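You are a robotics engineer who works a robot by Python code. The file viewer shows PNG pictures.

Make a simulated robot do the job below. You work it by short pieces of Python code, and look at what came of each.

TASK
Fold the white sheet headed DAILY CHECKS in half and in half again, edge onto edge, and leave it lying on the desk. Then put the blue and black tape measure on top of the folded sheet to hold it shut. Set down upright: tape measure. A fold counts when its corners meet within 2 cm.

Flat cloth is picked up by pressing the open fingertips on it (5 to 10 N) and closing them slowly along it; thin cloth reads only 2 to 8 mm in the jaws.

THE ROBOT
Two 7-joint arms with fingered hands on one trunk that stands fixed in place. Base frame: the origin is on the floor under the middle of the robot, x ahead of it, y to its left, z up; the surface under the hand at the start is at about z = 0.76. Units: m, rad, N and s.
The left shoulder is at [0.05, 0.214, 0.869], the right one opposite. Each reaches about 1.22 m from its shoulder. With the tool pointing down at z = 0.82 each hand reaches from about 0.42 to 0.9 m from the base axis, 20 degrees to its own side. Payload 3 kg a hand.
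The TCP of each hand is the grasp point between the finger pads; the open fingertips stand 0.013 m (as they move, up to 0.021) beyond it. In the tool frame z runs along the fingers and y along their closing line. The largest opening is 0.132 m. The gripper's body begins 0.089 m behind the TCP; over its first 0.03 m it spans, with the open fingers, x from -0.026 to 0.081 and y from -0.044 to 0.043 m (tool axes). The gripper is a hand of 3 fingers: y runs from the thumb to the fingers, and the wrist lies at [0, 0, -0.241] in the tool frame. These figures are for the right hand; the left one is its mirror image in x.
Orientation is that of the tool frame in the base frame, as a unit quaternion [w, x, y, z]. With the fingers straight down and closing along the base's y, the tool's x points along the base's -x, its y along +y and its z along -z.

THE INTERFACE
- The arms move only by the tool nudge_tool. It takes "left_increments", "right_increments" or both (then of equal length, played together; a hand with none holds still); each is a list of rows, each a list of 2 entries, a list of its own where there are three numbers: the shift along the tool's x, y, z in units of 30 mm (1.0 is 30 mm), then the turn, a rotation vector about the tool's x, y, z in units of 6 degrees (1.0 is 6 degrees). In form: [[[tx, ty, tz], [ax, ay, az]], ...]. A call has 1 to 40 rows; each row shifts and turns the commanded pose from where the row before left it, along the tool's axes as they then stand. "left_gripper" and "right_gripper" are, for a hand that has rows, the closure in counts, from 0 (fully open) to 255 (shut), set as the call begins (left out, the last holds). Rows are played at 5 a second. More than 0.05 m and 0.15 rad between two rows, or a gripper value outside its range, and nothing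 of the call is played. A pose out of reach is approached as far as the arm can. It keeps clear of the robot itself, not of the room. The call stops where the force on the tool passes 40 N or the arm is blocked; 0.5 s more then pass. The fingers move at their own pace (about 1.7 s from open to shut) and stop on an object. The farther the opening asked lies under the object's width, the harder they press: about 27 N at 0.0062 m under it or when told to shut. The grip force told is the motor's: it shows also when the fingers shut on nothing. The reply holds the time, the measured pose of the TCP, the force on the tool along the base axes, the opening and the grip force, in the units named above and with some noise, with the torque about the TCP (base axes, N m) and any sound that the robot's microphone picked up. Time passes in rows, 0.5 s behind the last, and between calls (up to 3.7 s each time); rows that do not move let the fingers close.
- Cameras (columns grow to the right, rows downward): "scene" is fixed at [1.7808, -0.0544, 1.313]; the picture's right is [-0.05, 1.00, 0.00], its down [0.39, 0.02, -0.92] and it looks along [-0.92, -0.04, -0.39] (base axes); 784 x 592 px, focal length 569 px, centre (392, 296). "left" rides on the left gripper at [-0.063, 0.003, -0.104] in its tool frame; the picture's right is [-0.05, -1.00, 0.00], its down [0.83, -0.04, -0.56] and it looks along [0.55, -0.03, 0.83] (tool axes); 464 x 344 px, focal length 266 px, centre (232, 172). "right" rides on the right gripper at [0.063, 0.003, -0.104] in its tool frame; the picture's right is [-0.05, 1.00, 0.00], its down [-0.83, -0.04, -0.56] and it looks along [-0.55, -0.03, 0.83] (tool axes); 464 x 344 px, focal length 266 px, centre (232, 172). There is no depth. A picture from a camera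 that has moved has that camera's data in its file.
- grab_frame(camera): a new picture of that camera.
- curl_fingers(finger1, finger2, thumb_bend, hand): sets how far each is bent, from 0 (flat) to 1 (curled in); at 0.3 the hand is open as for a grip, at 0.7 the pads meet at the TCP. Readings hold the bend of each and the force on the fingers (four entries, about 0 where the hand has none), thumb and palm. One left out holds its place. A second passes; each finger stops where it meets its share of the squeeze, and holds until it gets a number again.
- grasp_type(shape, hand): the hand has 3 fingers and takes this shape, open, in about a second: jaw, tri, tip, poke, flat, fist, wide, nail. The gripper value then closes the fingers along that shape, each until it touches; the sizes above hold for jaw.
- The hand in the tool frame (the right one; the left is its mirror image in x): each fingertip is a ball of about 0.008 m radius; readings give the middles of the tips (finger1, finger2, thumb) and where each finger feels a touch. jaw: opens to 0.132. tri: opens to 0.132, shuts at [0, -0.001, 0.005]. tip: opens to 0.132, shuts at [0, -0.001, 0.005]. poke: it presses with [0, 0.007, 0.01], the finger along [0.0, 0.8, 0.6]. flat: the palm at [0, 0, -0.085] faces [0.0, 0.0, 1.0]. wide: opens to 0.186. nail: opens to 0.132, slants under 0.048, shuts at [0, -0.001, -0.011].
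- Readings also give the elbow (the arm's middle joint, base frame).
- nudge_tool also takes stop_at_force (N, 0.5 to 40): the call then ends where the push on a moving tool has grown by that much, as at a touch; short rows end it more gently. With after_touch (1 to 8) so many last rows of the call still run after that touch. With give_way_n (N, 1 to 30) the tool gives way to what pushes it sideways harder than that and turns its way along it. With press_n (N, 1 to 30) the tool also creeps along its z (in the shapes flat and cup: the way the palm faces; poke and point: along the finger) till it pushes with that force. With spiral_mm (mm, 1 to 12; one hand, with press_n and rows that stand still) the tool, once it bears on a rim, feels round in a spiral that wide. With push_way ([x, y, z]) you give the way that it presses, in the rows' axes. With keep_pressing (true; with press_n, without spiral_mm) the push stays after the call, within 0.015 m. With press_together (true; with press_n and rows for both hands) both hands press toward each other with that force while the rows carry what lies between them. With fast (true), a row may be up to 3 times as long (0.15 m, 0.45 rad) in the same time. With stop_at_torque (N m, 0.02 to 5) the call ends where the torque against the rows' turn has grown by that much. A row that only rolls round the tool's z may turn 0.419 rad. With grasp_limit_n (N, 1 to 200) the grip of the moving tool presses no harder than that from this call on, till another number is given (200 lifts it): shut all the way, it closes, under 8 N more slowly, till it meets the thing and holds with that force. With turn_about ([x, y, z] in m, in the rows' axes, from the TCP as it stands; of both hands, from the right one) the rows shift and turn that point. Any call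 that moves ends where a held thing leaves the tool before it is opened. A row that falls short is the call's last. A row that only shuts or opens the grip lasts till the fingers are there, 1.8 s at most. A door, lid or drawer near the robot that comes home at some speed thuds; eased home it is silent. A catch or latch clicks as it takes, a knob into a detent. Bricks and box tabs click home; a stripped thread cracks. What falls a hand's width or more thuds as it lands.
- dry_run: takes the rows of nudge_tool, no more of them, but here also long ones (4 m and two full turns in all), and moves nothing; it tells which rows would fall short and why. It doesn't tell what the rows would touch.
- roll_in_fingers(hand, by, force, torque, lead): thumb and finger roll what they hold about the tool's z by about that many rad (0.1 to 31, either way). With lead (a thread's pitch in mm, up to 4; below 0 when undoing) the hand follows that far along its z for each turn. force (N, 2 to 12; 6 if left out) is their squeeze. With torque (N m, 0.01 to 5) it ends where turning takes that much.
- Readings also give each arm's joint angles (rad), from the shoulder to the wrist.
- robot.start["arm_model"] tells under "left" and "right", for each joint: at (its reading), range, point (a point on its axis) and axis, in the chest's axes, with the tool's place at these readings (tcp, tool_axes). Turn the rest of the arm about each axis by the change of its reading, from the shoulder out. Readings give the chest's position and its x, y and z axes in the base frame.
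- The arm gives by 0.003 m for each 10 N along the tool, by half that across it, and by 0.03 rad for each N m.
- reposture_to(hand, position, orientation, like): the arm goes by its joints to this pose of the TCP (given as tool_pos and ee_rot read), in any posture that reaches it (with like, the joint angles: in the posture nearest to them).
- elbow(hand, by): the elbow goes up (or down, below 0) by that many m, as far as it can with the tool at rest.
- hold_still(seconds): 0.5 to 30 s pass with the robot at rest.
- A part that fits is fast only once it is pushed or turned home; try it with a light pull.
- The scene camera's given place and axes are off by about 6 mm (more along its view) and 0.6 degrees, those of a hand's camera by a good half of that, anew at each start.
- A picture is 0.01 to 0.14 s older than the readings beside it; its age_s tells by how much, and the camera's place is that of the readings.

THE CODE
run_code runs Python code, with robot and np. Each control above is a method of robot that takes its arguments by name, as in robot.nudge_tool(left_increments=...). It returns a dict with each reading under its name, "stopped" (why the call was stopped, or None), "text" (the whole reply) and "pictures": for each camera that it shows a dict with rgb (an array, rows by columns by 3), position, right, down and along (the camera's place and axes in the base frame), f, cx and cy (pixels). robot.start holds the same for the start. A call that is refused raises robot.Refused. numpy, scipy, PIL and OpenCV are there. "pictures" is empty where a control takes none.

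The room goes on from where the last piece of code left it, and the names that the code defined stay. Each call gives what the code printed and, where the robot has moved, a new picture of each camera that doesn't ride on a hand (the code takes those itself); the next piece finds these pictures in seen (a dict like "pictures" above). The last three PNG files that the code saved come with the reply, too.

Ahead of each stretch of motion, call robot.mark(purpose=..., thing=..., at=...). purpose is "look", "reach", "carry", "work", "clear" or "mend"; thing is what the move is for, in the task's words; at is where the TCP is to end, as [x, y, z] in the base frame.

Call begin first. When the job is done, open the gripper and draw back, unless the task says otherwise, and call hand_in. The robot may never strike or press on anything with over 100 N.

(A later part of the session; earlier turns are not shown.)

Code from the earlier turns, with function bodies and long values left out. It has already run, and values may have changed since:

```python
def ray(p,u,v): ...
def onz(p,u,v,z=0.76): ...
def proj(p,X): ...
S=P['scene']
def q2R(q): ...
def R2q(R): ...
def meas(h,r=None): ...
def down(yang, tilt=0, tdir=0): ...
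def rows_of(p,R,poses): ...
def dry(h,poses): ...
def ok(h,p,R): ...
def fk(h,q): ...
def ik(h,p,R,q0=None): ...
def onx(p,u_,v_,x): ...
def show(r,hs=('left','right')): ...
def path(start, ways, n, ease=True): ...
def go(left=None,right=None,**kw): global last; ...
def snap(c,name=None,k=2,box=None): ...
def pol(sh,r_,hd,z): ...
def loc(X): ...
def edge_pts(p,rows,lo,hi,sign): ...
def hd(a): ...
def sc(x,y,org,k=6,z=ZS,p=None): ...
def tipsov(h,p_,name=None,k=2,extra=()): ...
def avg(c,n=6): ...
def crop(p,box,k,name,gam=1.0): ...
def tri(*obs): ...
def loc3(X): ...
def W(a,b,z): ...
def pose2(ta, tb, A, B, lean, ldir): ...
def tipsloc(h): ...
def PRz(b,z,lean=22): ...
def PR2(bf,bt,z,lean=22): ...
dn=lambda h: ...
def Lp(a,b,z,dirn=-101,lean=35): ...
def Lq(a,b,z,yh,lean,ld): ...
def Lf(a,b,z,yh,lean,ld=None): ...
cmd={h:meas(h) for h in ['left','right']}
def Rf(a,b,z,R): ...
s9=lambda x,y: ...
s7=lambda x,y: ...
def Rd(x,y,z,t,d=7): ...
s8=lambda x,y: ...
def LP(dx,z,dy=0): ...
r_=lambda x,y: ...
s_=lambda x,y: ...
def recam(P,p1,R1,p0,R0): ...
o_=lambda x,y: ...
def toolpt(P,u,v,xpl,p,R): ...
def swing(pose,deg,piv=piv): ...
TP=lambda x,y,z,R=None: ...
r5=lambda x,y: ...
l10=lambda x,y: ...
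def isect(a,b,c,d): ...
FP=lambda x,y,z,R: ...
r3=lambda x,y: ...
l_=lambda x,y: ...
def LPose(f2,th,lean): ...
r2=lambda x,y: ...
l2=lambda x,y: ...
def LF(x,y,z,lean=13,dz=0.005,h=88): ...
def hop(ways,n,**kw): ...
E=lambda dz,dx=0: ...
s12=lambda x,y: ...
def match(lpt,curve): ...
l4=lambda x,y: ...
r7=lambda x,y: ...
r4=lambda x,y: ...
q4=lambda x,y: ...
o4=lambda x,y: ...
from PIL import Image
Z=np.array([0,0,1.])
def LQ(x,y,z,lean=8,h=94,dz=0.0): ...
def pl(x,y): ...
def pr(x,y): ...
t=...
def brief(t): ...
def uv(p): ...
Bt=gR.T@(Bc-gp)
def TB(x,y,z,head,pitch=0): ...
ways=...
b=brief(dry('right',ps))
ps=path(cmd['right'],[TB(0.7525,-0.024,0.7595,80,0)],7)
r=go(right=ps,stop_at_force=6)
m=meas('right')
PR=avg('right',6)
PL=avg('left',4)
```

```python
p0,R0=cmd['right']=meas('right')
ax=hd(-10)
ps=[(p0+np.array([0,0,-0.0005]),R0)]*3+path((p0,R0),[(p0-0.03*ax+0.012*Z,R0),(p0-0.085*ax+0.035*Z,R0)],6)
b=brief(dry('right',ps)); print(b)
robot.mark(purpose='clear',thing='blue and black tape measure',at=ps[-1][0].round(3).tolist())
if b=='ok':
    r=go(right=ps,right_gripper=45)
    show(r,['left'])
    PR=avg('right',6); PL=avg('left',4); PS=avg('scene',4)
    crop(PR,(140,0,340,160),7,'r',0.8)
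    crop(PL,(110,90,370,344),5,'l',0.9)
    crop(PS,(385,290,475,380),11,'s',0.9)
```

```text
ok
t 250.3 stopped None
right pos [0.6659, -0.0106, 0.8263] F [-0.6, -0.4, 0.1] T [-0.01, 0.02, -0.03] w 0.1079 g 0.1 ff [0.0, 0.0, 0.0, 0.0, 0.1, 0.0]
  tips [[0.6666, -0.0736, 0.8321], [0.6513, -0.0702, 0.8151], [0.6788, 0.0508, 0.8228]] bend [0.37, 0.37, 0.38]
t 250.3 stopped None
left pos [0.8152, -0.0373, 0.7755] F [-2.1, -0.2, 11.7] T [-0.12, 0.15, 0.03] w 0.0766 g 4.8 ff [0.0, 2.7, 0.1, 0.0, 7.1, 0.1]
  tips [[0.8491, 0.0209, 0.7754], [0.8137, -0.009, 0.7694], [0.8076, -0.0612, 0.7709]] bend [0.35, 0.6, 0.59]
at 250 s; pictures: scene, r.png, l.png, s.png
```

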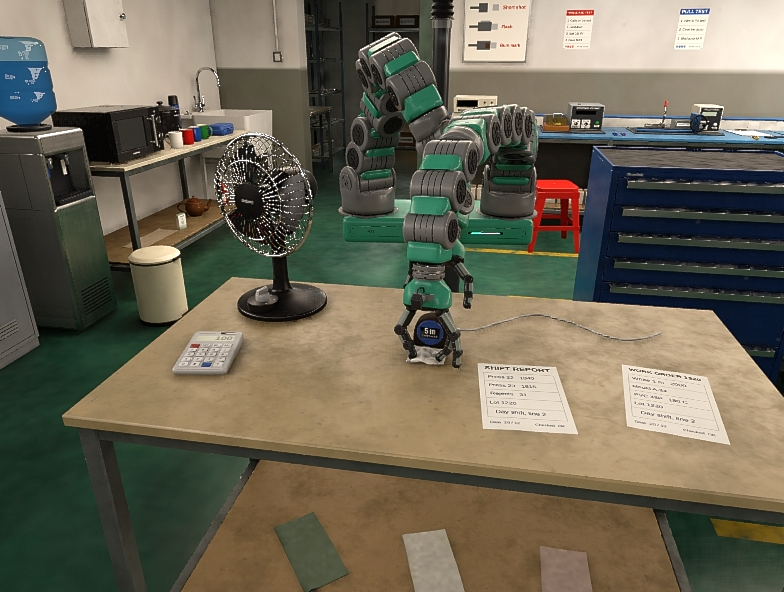

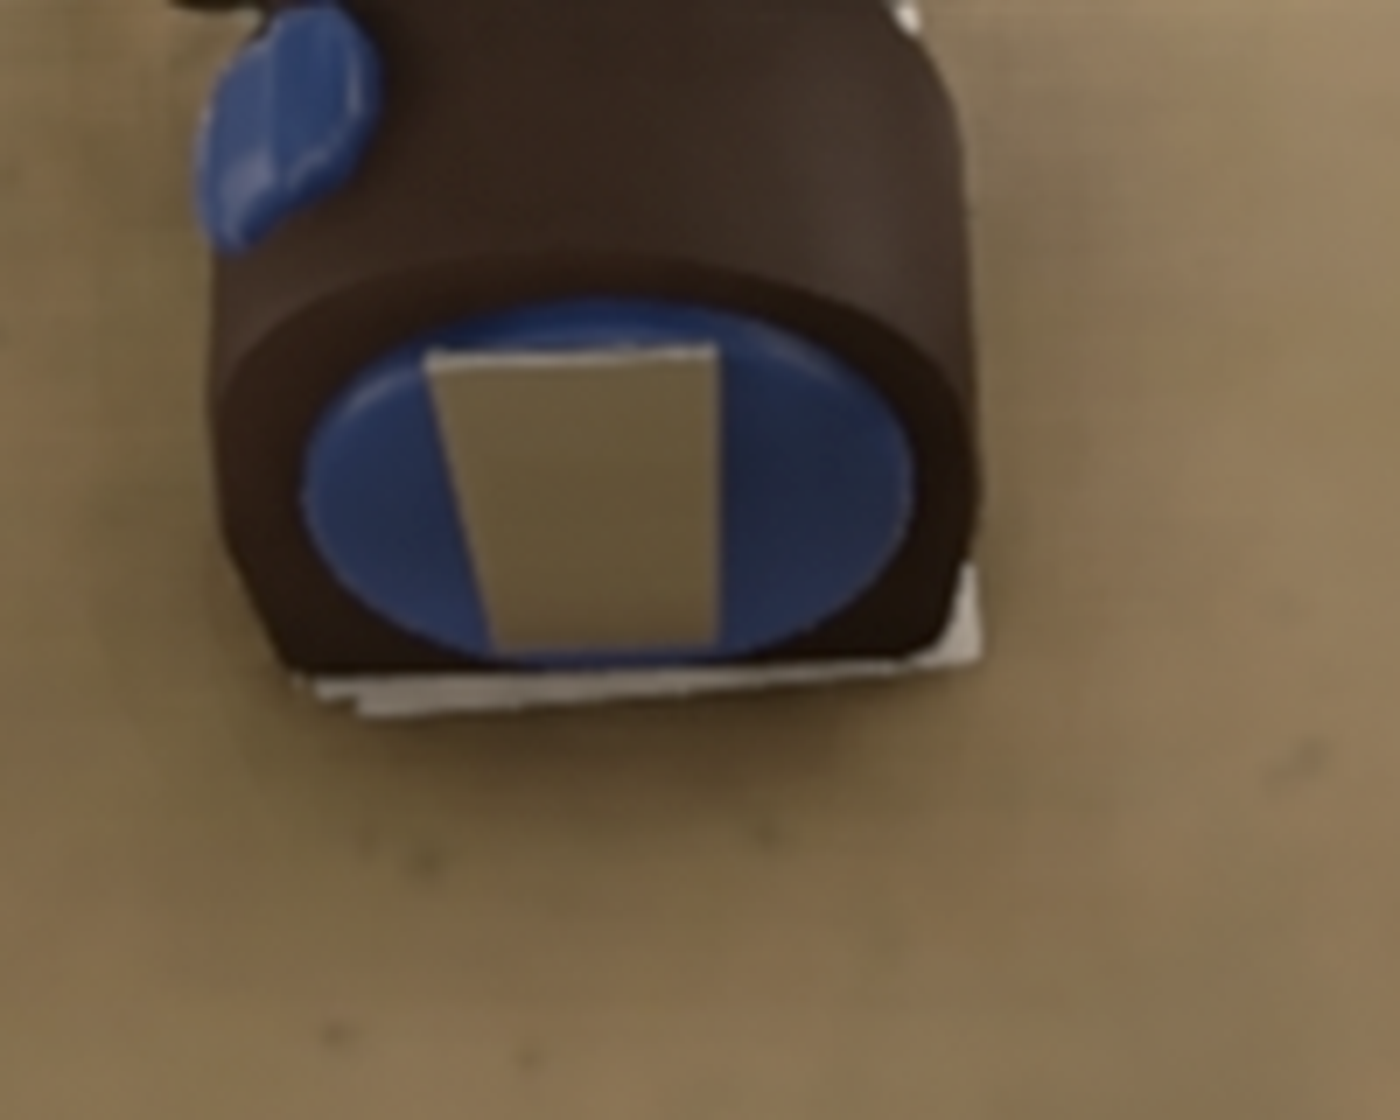

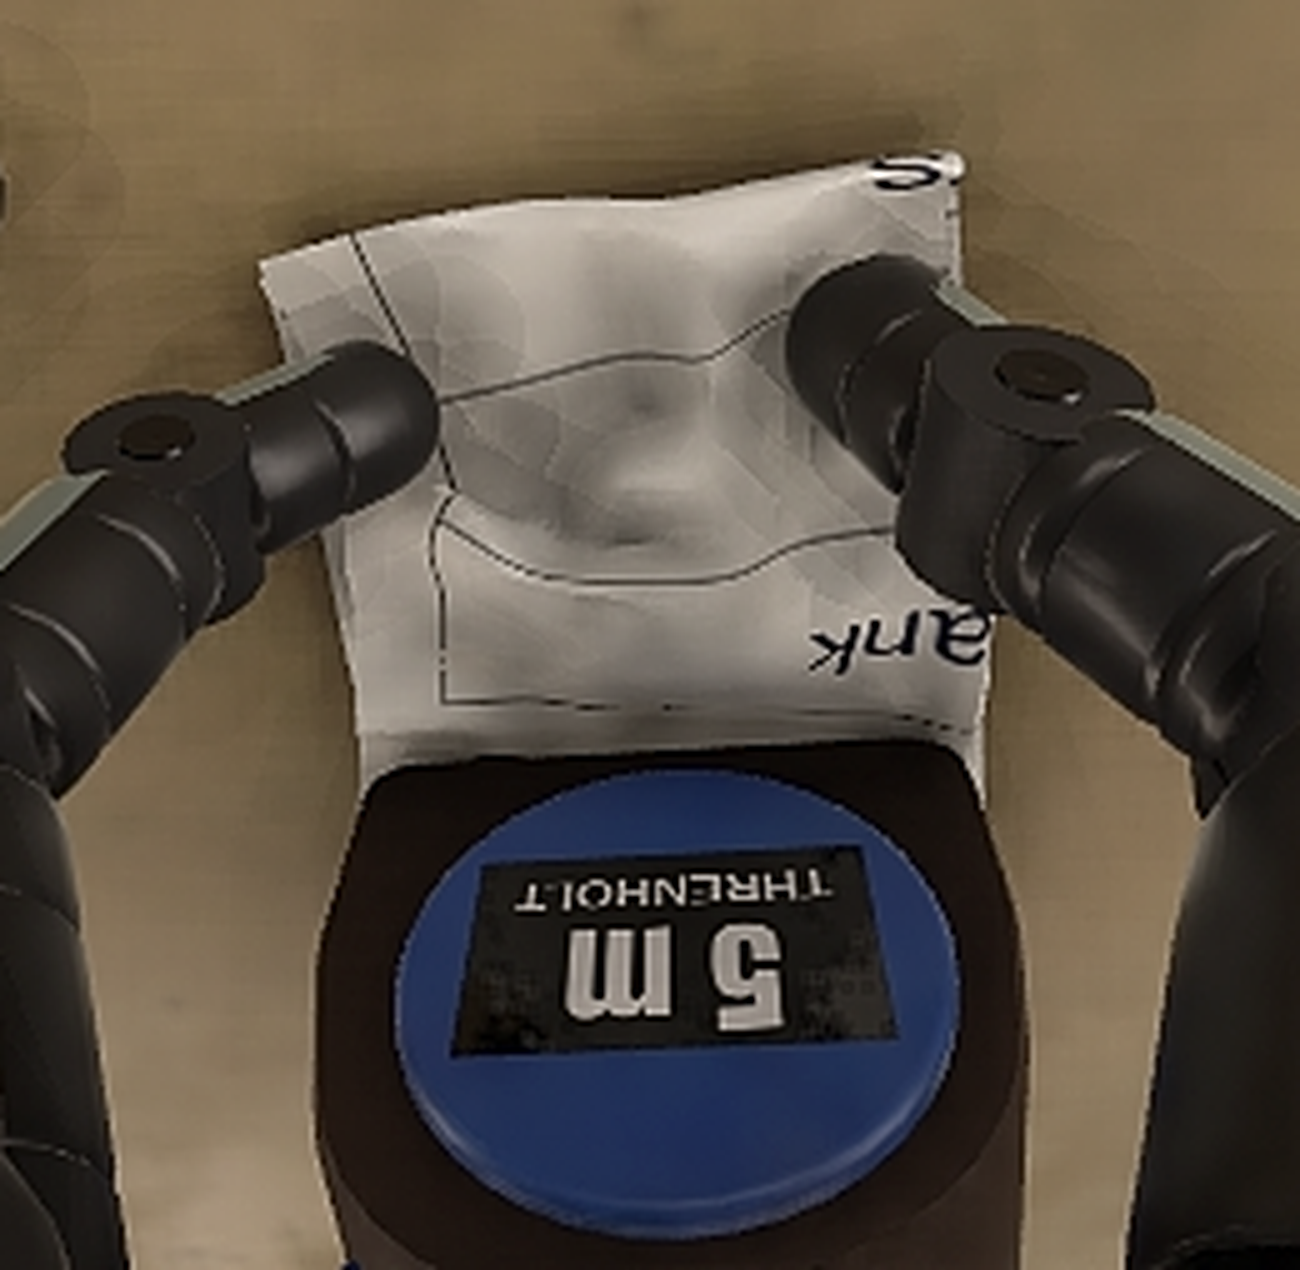

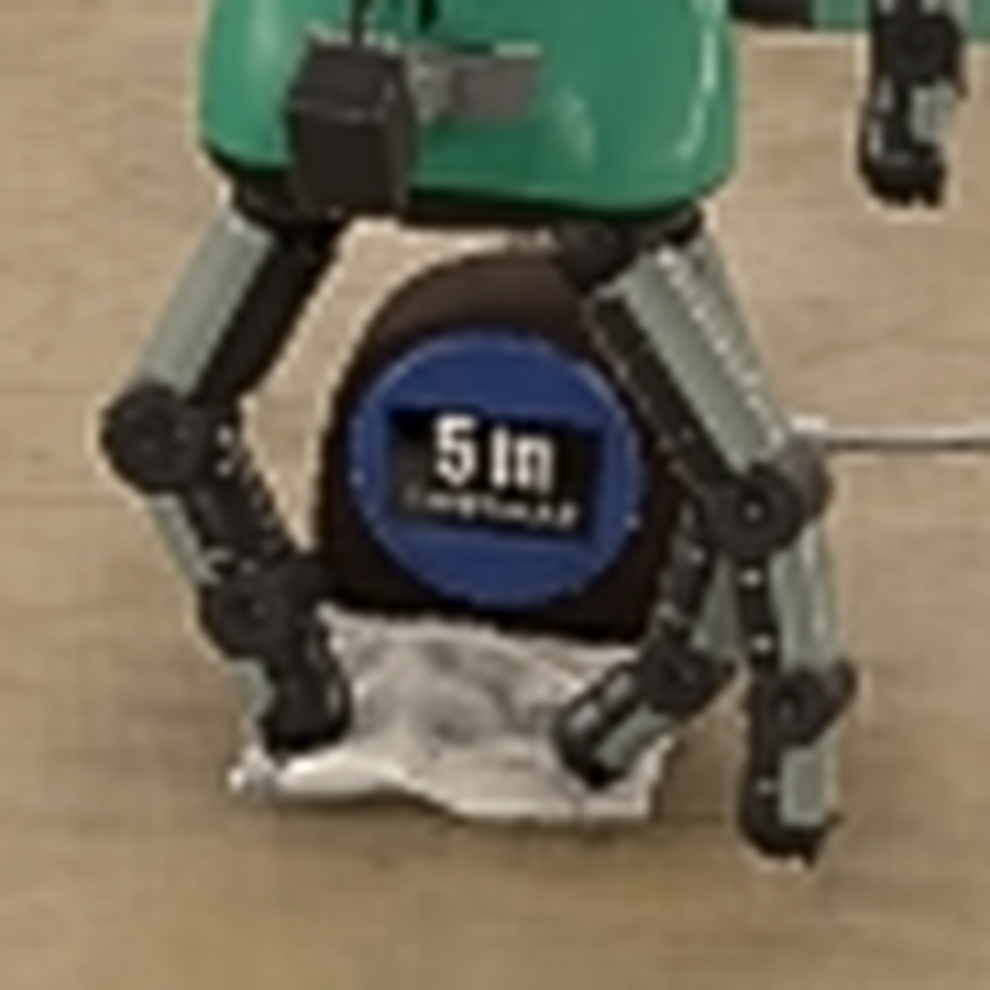

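```python
m=meas('left'); cmd['left']=(m[0]-np.array([0,0,0.004]),m[1])
ways=[(m[0]+np.array([0,0,0.005]),m[1]),(m[0]+np.array([0.001,0.002,0.02]),m[1]),(m[0]+np.array([0.002,0.008,0.05]),m[1])]
b=brief(dry('left',path(cmd['left'],ways,7))); print(b)
robot.mark(purpose='clear',thing='white sheet headed DAILY CHECKS',at=[0.76,0.13,0.90])
if b=='ok':
    r=hop(ways,7)
    PR=avg('right',6); PL=avg('left',4); PS=avg('scene',4)
    crop(PR,(140,0,340,160),7,'r',0.8)
    crop(PL,(110,30,370,284),5,'l',0.9)
    crop(PS,(385,290,475,380),11,'s',0.9)
```

```text
ok
t 251.6 stopped stopped in row 5 (left hand): the held thing left the tool; the commanded pose is now the measured one
left pos [0.8152, -0.0352, 0.79] F [1.0, 0.7, 0.5] T [0.0, 0.02, -0.01] w 0.0777 g 0.2 ff [0.0, 0.0, 0.1, 0.0, 0.1, 0.0]
  tips [[0.8492, 0.0229, 0.7901], [0.8128, -0.0075, 0.7847], [0.8068, -0.0601, 0.7853]] bend [0.35, 0.6, 0.6]
t 252.6 stopped None
left pos [0.8171, -0.0293, 0.826] F [-0.8, -0.3, -0.3] T [-0.02, 0.01, 0.02] w 0.0777 g 0.1 ff [0.0, 0.0, 0.1, 0.0, 0.0, 0.0]
  tips [[0.851, 0.0289, 0.8261], [0.8147, -0.0016, 0.8206], [0.8088, -0.0543, 0.8213]] bend [0.35, 0.6, 0.6]
at 253 s; pictures: scene, r.png, l.png, s.png
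```

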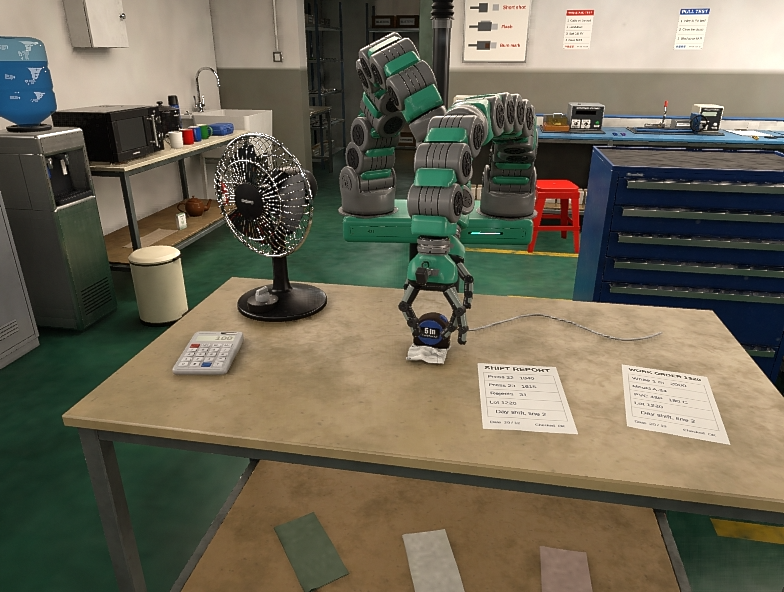

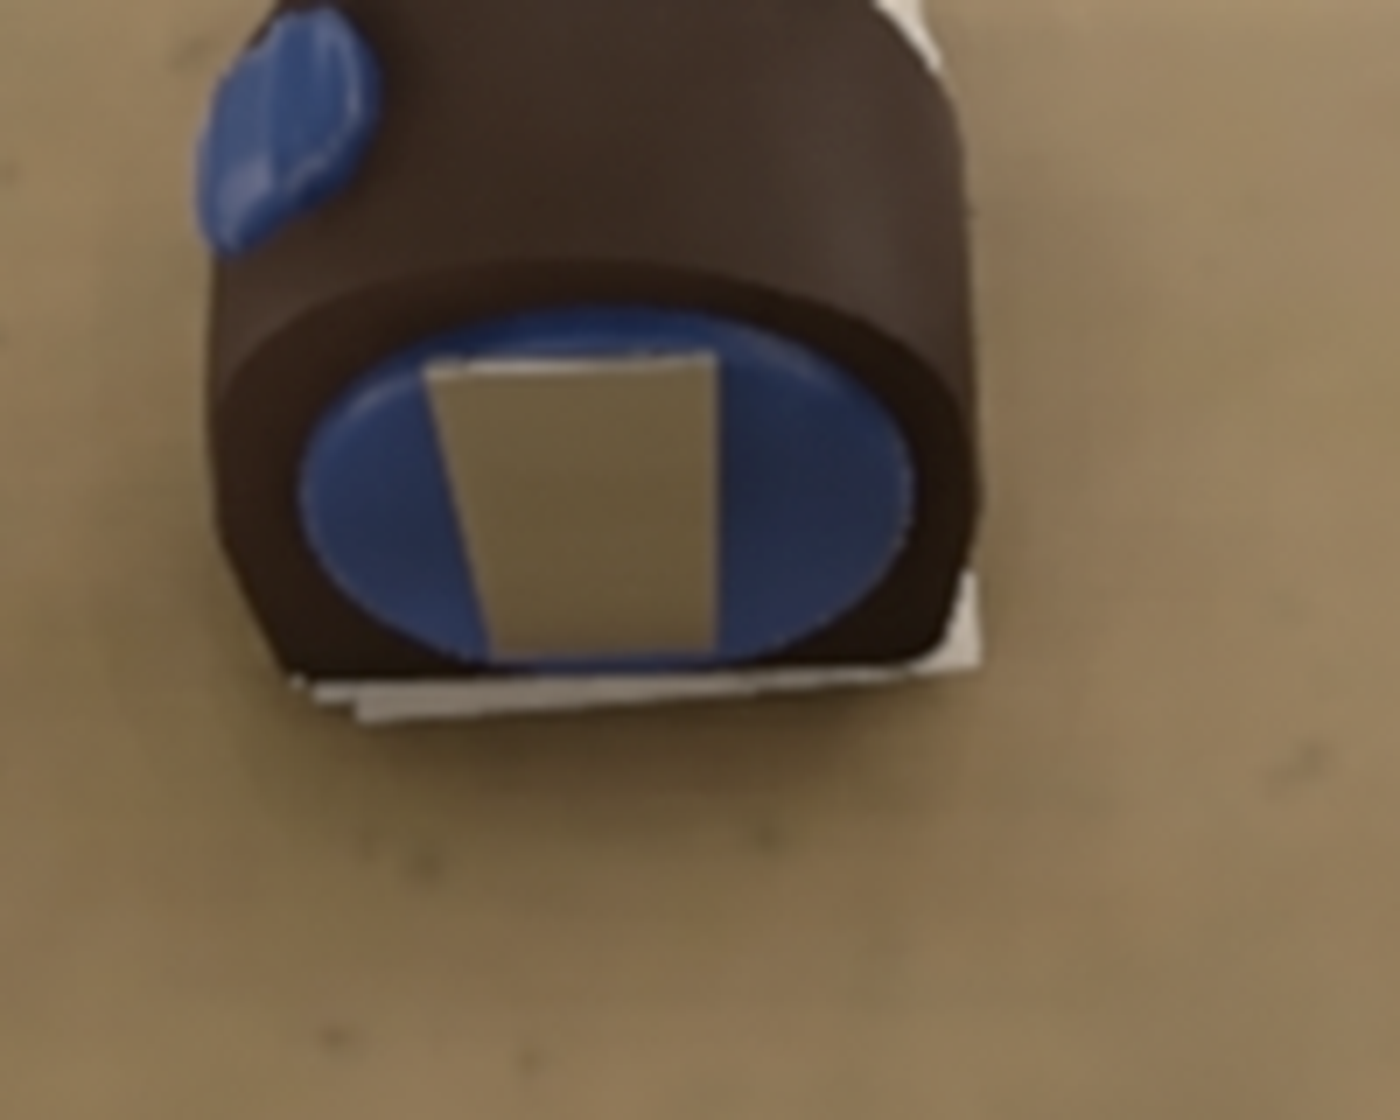

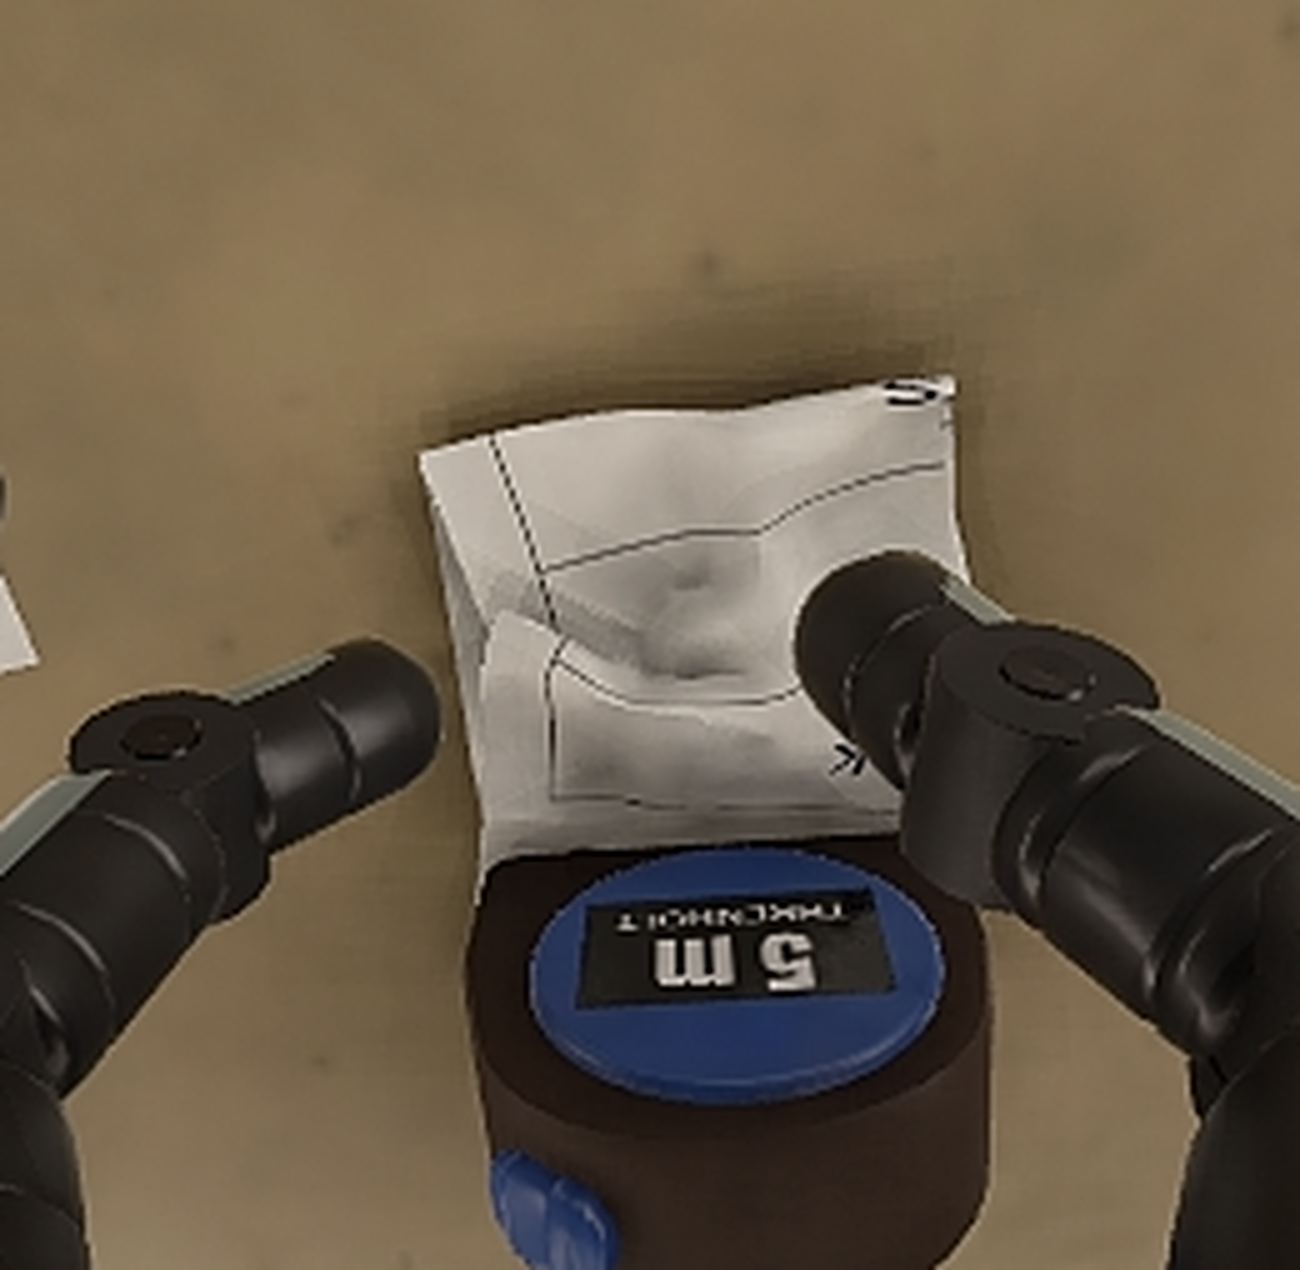

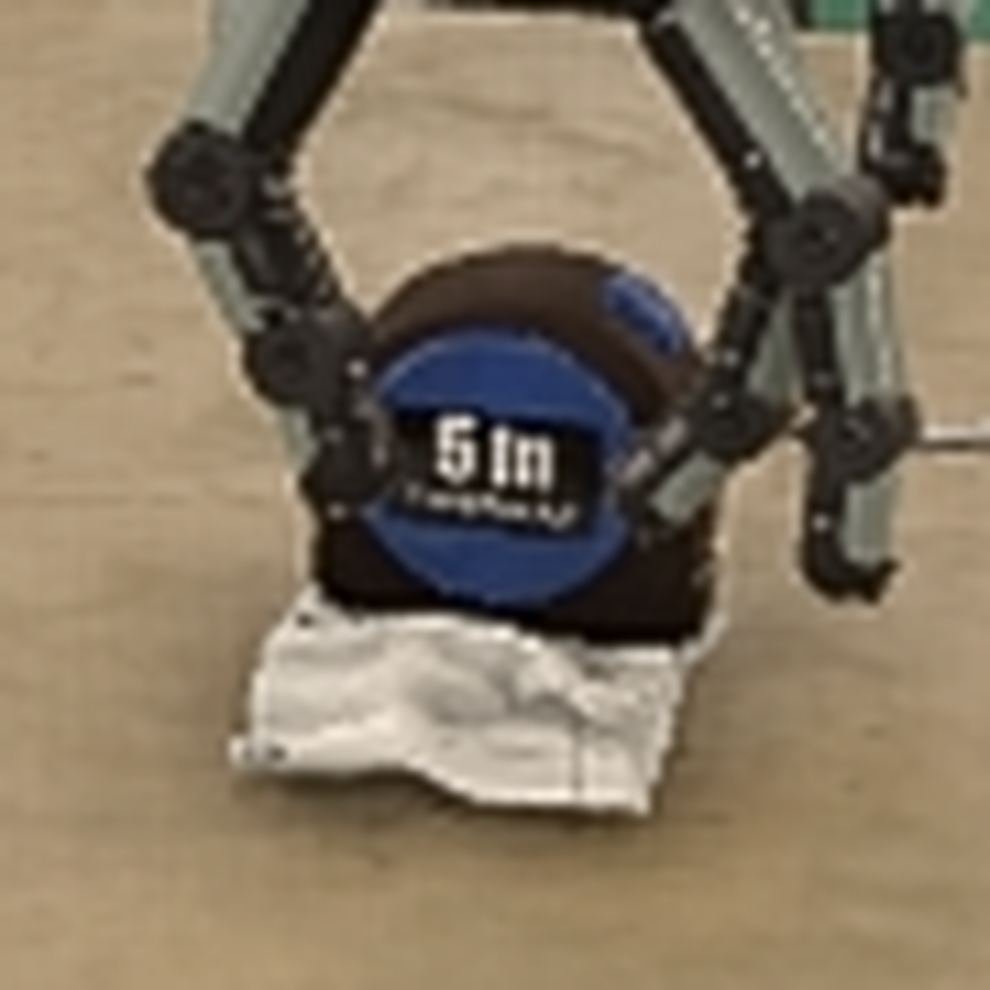

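```python
PR_prev=PR
cmd['left']=meas('left'); cmd['right']=meas('right')
pl0,Rl0=cmd['left']; pr0,Rr0=cmd['right']
psL=path(cmd['left'],[(np.array([0.81,0.01,0.865]),down(82,8,-10)),(np.array([0.765,0.125,0.885]),down(110,0,0))],10)
psR=path(cmd['right'],[(np.array([0.60,-0.015,0.865]),down(-100,52,-8))],10)
print(brief(dry('left',psL)),brief(dry('right',psR)))
if brief(dry('left',psL))=='ok' and brief(dry('right',psR))=='ok':
    r=go(left=psL,right=psR,left_gripper=0,right_gripper=0)
    PR=avg('right',8); PL=avg('left',8); PS=avg('scene',6)
    c=proj(PL,np.array([0.765,0.0,0.775])); print(c)
    crop(PL,(int(c[0])-75,int(c[1])-80,int(c[0])+75,int(c[1])+80),8,'l',0.8)
    c=proj(PR,np.array([0.74,-0.02,0.78])); print(c)
    crop(PR,(int(c[0])-70,max(0,int(c[1])-60),int(c[0])+70,int(c[1])+45),9,'r',0.8)
    crop(PS,(395,300,465,375),14,'s',0.9)
```

```text
ok ok
t 255.0 stopped None
left pos [0.765, 0.1246, 0.884] F [-1.1, 0.0, -0.3] T [0.05, -0.02, 0.01] w 0.1309 g 0.0 ff [0.1, 0.0, 0.0, 0.0, 0.1, 0.0]
  tips [[0.7512, 0.1981, 0.8771], [0.7287, 0.1904, 0.8777], [0.7903, 0.0528, 0.8814]] bend [0.3, 0.3, 0.31]
right pos [0.6015, -0.0165, 0.8643] F [0.0, 0.6, -0.6] T [0.0, 0.01, 0.01] w 0.1318 g 0.1 ff [0.0, 0.0, 0.0, 0.0, 0.1, 0.0]
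  tips [[0.6018, -0.0917, 0.8689], [0.5866, -0.0884, 0.8498], [0.6159, 0.0565, 0.8637]] bend [0.3, 0.3, 0.3]
[361.2381 142.7623]
[212.2356  52.4713]
at 255 s; pictures: scene, l.png, r.png, s.png
```

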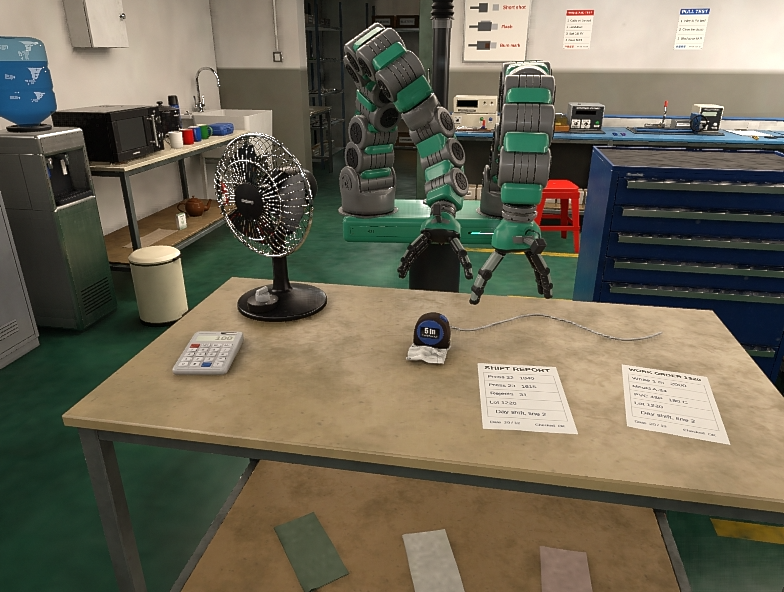

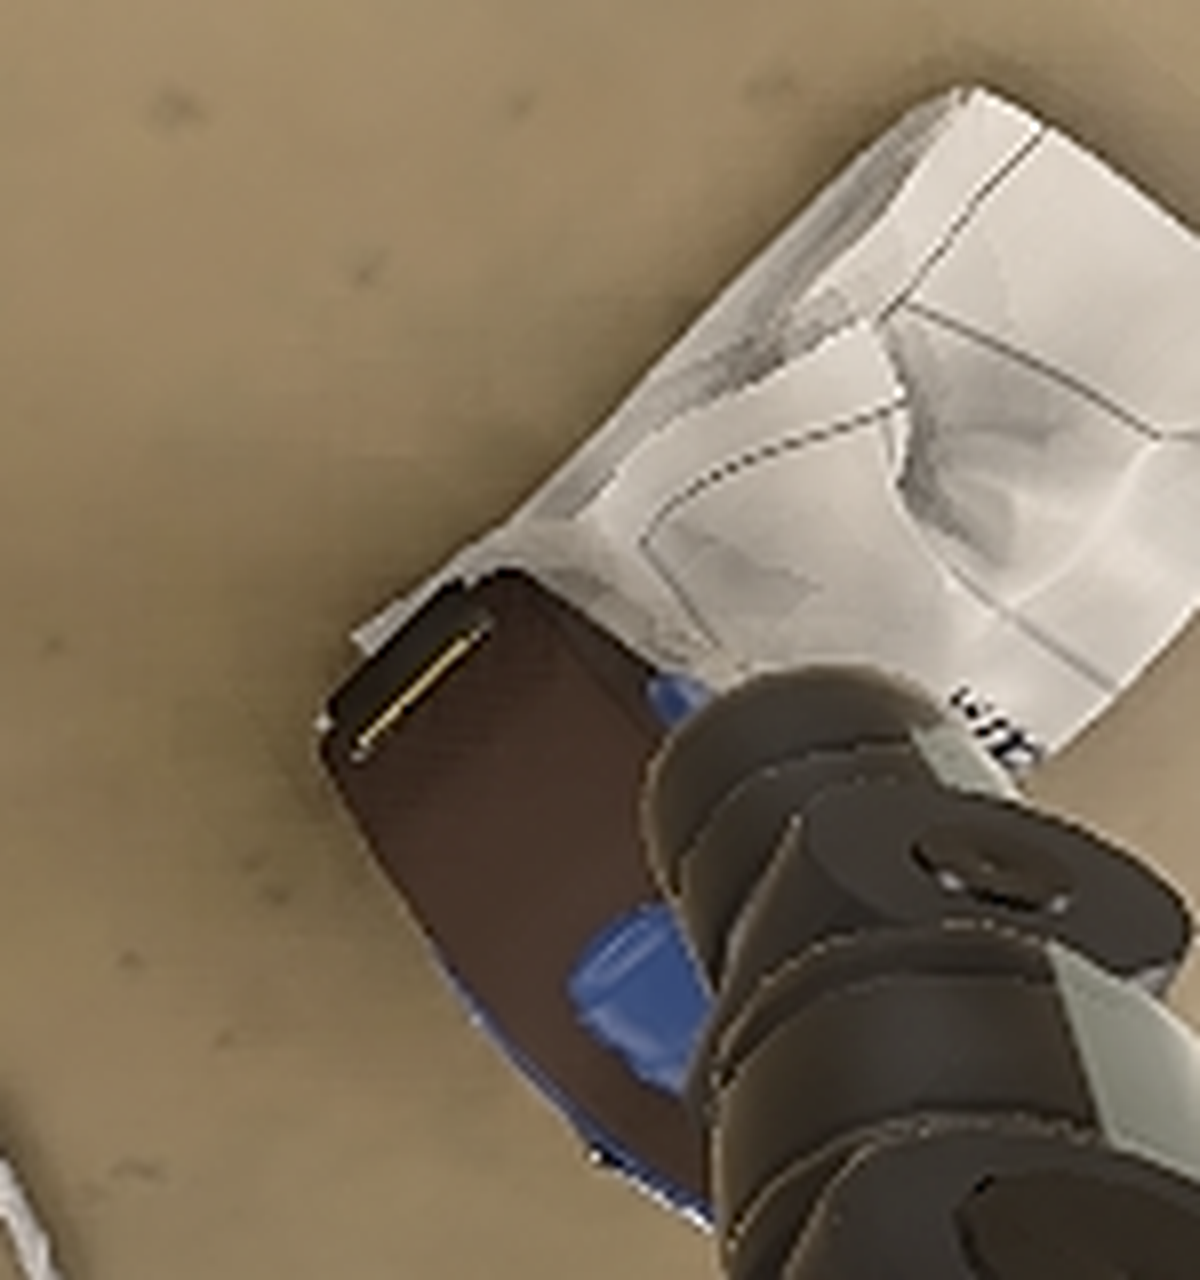

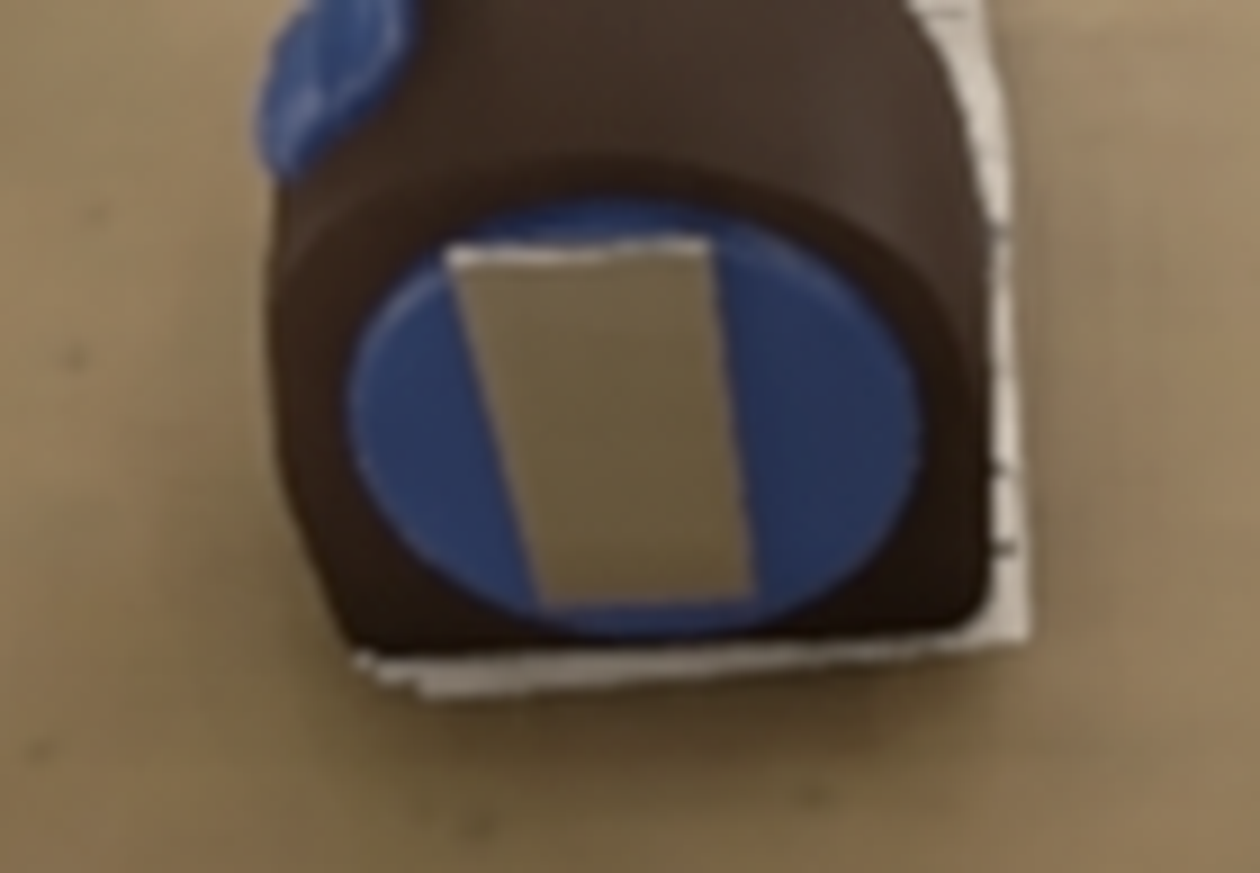

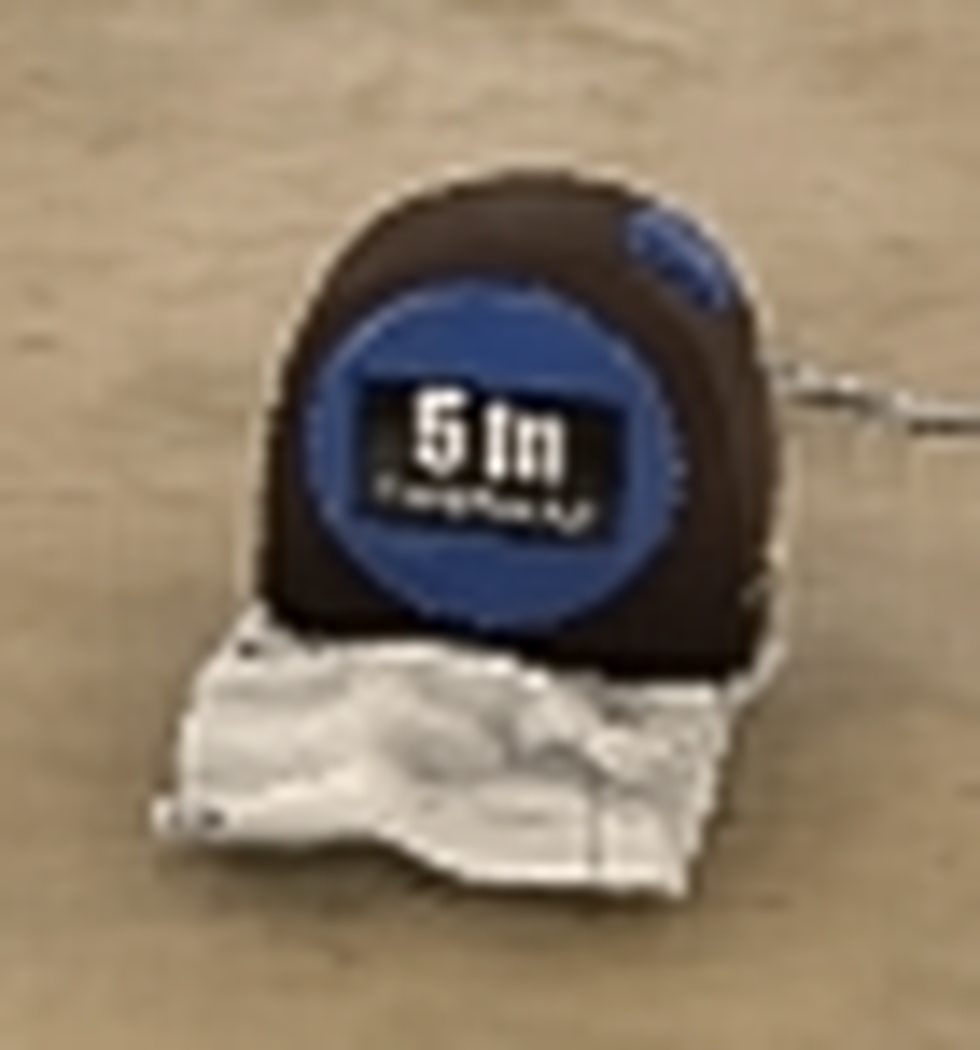

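```python
def rr_(x,y): return (142+x/9,y/9)
def ll_(x,y): return (286+x/8,62+y/8)
Cn={'bottom foot':onz(PR,*rr_(355,660),0.761),'upper foot':onz(PR,*rr_(378,680),0.762),'inner header':onz(PR,*rr_(422,698),0.763)}
fl=onz(PL,*ll_(316,722),0.761); ol=onz(PL,*ll_(351,637),0.763)
print('left cam: foot',fl.round(4),'outer',ol.round(4))
Cn['outer header']=ol+(Cn['bottom foot']-fl)
for k in Cn: print(k,Cn[k].round(4))
import itertools
for a_,b_ in itertools.combinations(Cn,2): print(a_,'-',b_,round(1000*np.linalg.norm(Cn[a_]-Cn[b_]),1),'mm')
print('earlier inner',onz(PR_prev,140+360/7,723/7,0.763).round(4),'foot',onz(PR_prev,140+292/7,684/7,0.761).round(4))
print('clip L',tri((PR,*rr_(447,255)),(PR_prev,140+427/7,370/7))[0],'clip low L',tri((PR,*rr_(543,608)),(PR_prev,140+493/7,657/7))[0])
PRa,PLa=PR,PL
r=robot.hold_still(seconds=5); last=r
PR=avg('right',8); PL=avg('left',8); PS=avg('scene',6)
A_=np.hstack([PRa['rgb'][55:90,170:215],PR['rgb'][55:90,170:215]]).astype('uint8')
B_=np.hstack([PLa['rgb'][125:160,315:360],PL['rgb'][125:160,315:360]]).astype('uint8')
Image.fromarray(np.vstack([A_,B_])).resize((1350,1050),Image.BICUBIC).save('cmp.png')
Image.fromarray(np.vstack([S['rgb'][230:470,40:780],PS['rgb'][230:470,40:780]]).astype('uint8')).resize((1480,960),Image.BICUBIC).save('room.png')
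```

```text
left cam: foot [0.7393 0.0158 0.761 ] outer [0.7513 0.0197 0.763 ]
bottom foot [0.7401 0.0136 0.761 ]
upper foot [0.7361 0.0114 0.762 ]
inner header [0.7318 0.0069 0.763 ]
outer header [0.7522 0.0176 0.763 ]
bottom foot - upper foot 4.8 mm
bottom foot - inner header 10.9 mm
bottom foot - outer header 12.8 mm
upper foot - inner header 6.3 mm
upper foot - outer header 17.3 mm
inner header - outer header 23.0 mm
earlier inner [0.7321 0.0067 0.763 ] foot [0.7393 0.0133 0.761 ]
clip L [ 0.7259 -0.008   0.8232] clip low L [ 0.7288 -0.0084  0.7763]
at 260 s; pictures: scene, cmp.png, room.png
```

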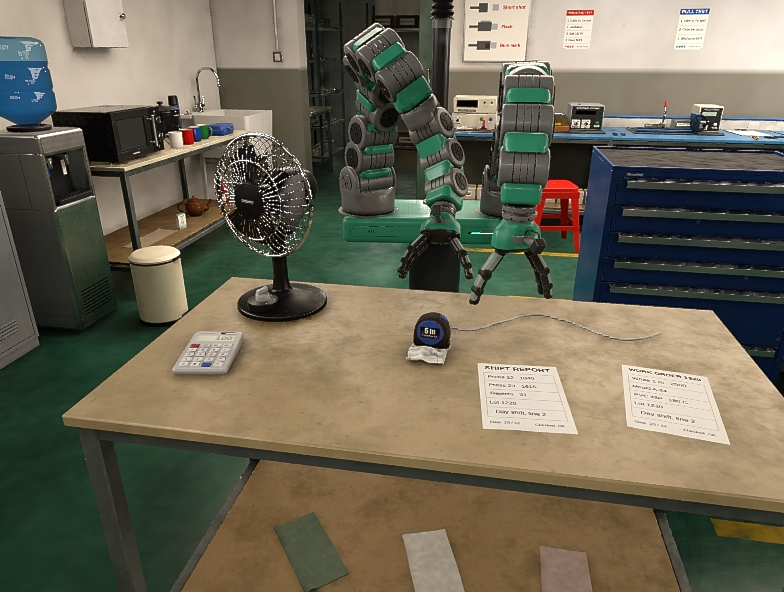

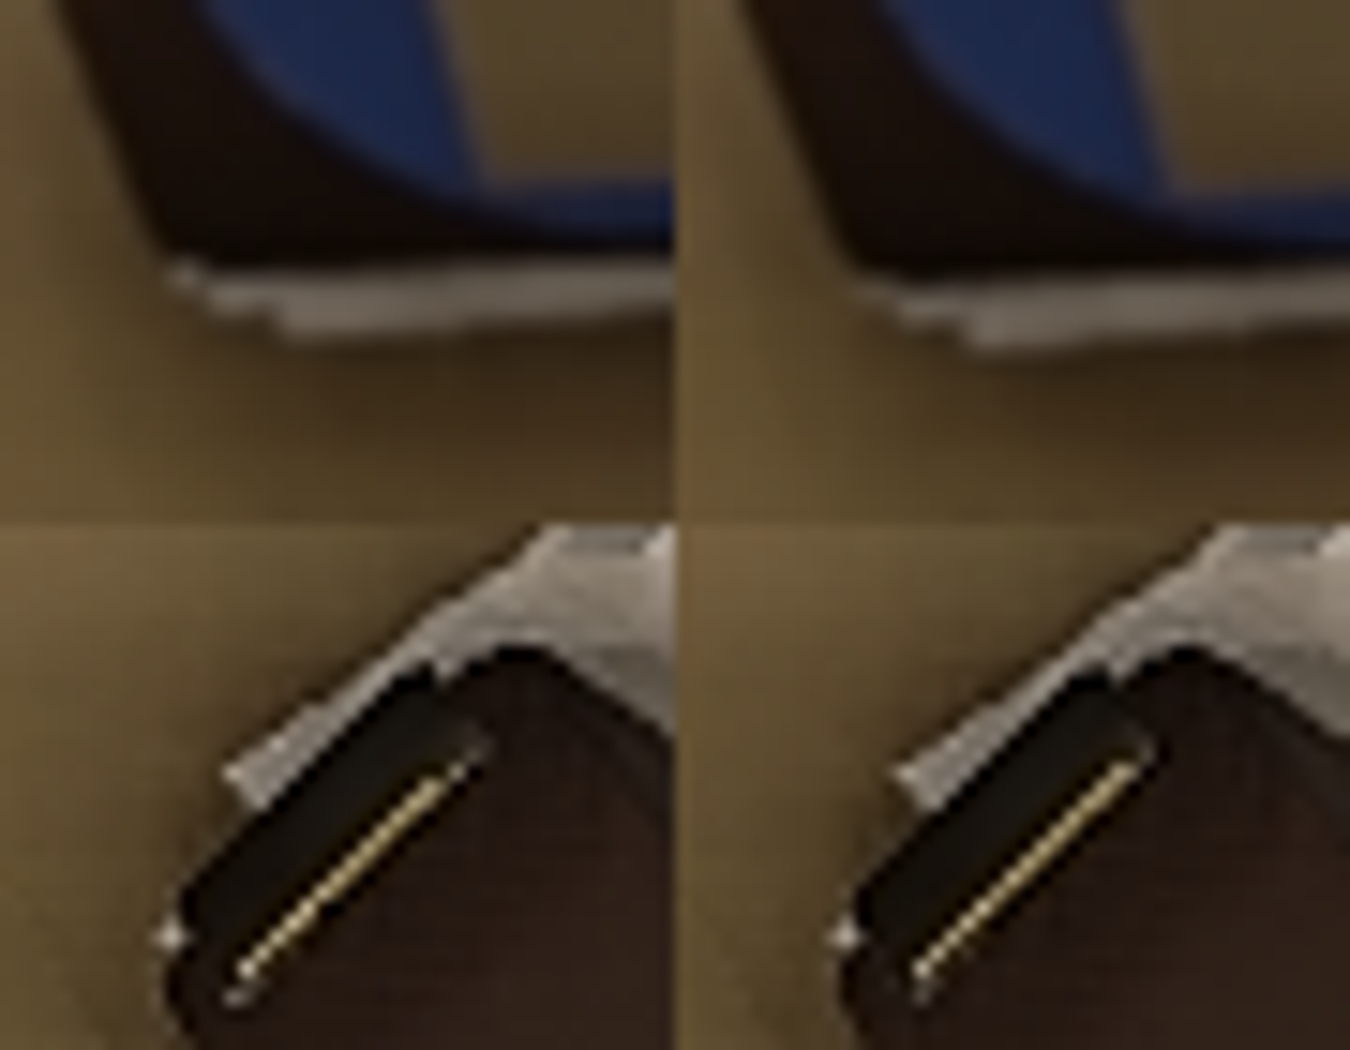

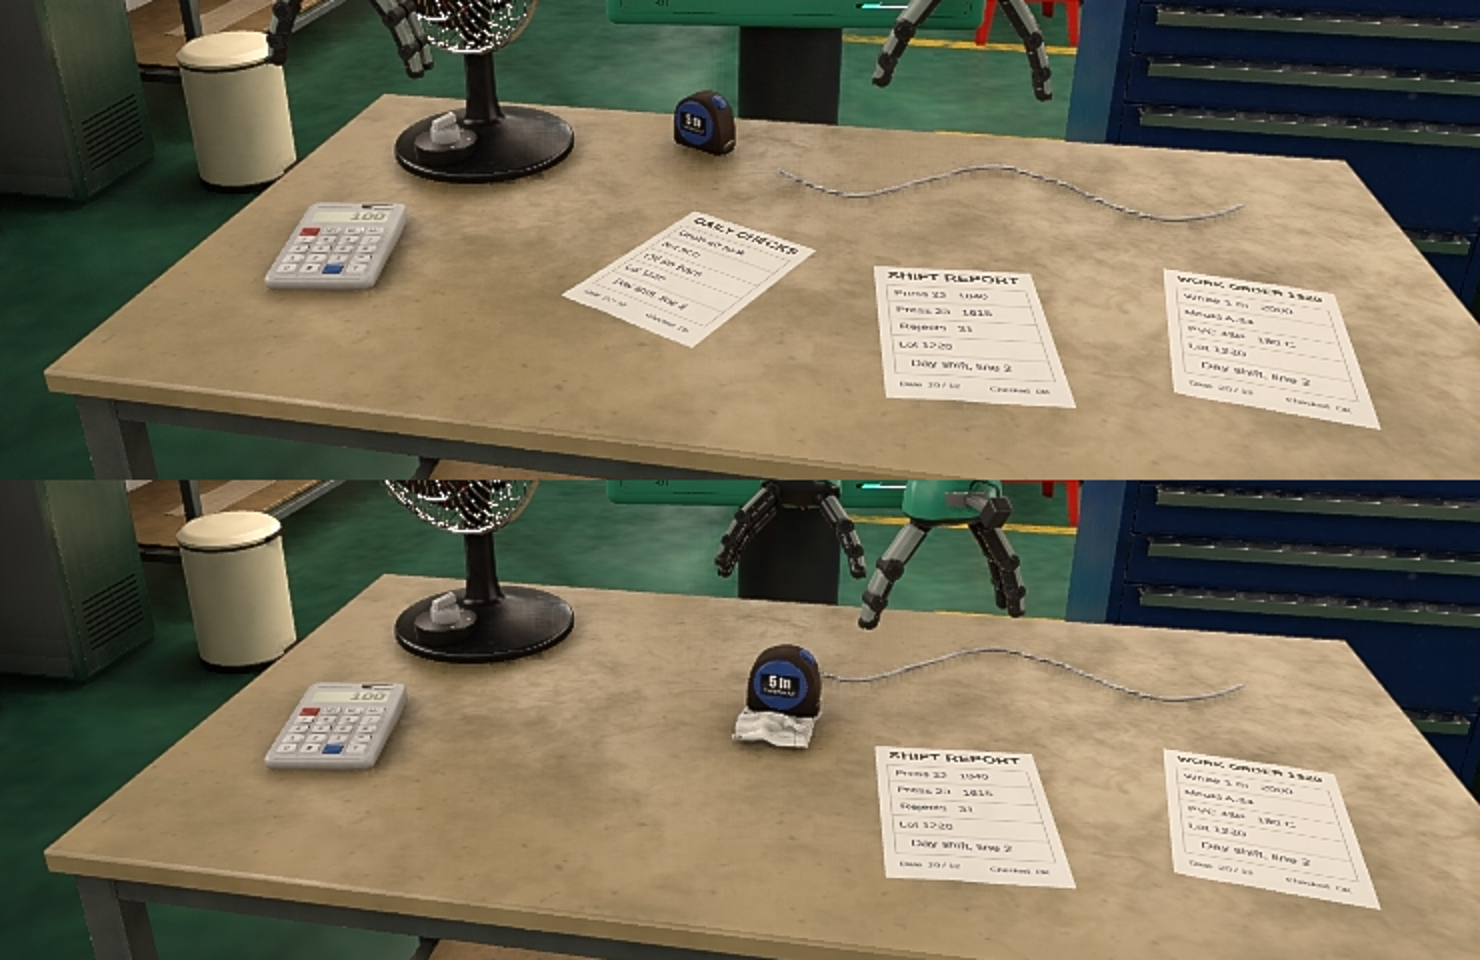

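```python
PL_side=PL; PR_front=PR
cmd['left']=meas('left'); cmd['right']=meas('right')
LT=np.array([[-0.012,0.0255,0.005],[0.012,0.0255,0.005],[0,-0.0255,0.0044]])
e=LQ(0.809,-0.009,0.803,10,86)
psL=path(cmd['left'],[(np.array([0.806,0.02,0.868]),down(84,7,-10)),(e[0]+np.array([0,0.004,0.028]),e[1]),e],13)
Rv=TB(0.75,-0.024,0.763,81,-3)[1]
psR=path(cmd['right'],[(np.array([0.68,-0.0125,0.826]),Rv)],13)
t=robot.dry_run(left_increments=rows_of(cmd['left'],psL),right_increments=rows_of(cmd['right'],psR))['text']; print(t)
if 'short' not in t:
    robot.mark(purpose='mend',thing='white sheet headed DAILY CHECKS',at=[0.812,-0.036,0.775])
    r=go(left=psL,right=psR,left_gripper=190,right_gripper=60)
    PR=avg('right',6); PL=avg('left',6)
    crop(PR,(140,0,340,160),7,'r',0.8)
    crop(PL,(110,50,370,304),5,'l',0.9)
```

```text
Traceback (most recent call last):
  File "code153", line 8, in <module>
    t=robot.dry_run(left_increments=rows_of(cmd['left'],psL),right_increments=rows_of(cmd['right'],psR))['text']; print(t)
                                    ~~~~~~~^^^^^^^^^^^^^^^^^
TypeError: rows_of() missing 1 required positional argument: 'poses'
at 260 s; pictures: none, as the robot has not moved
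```

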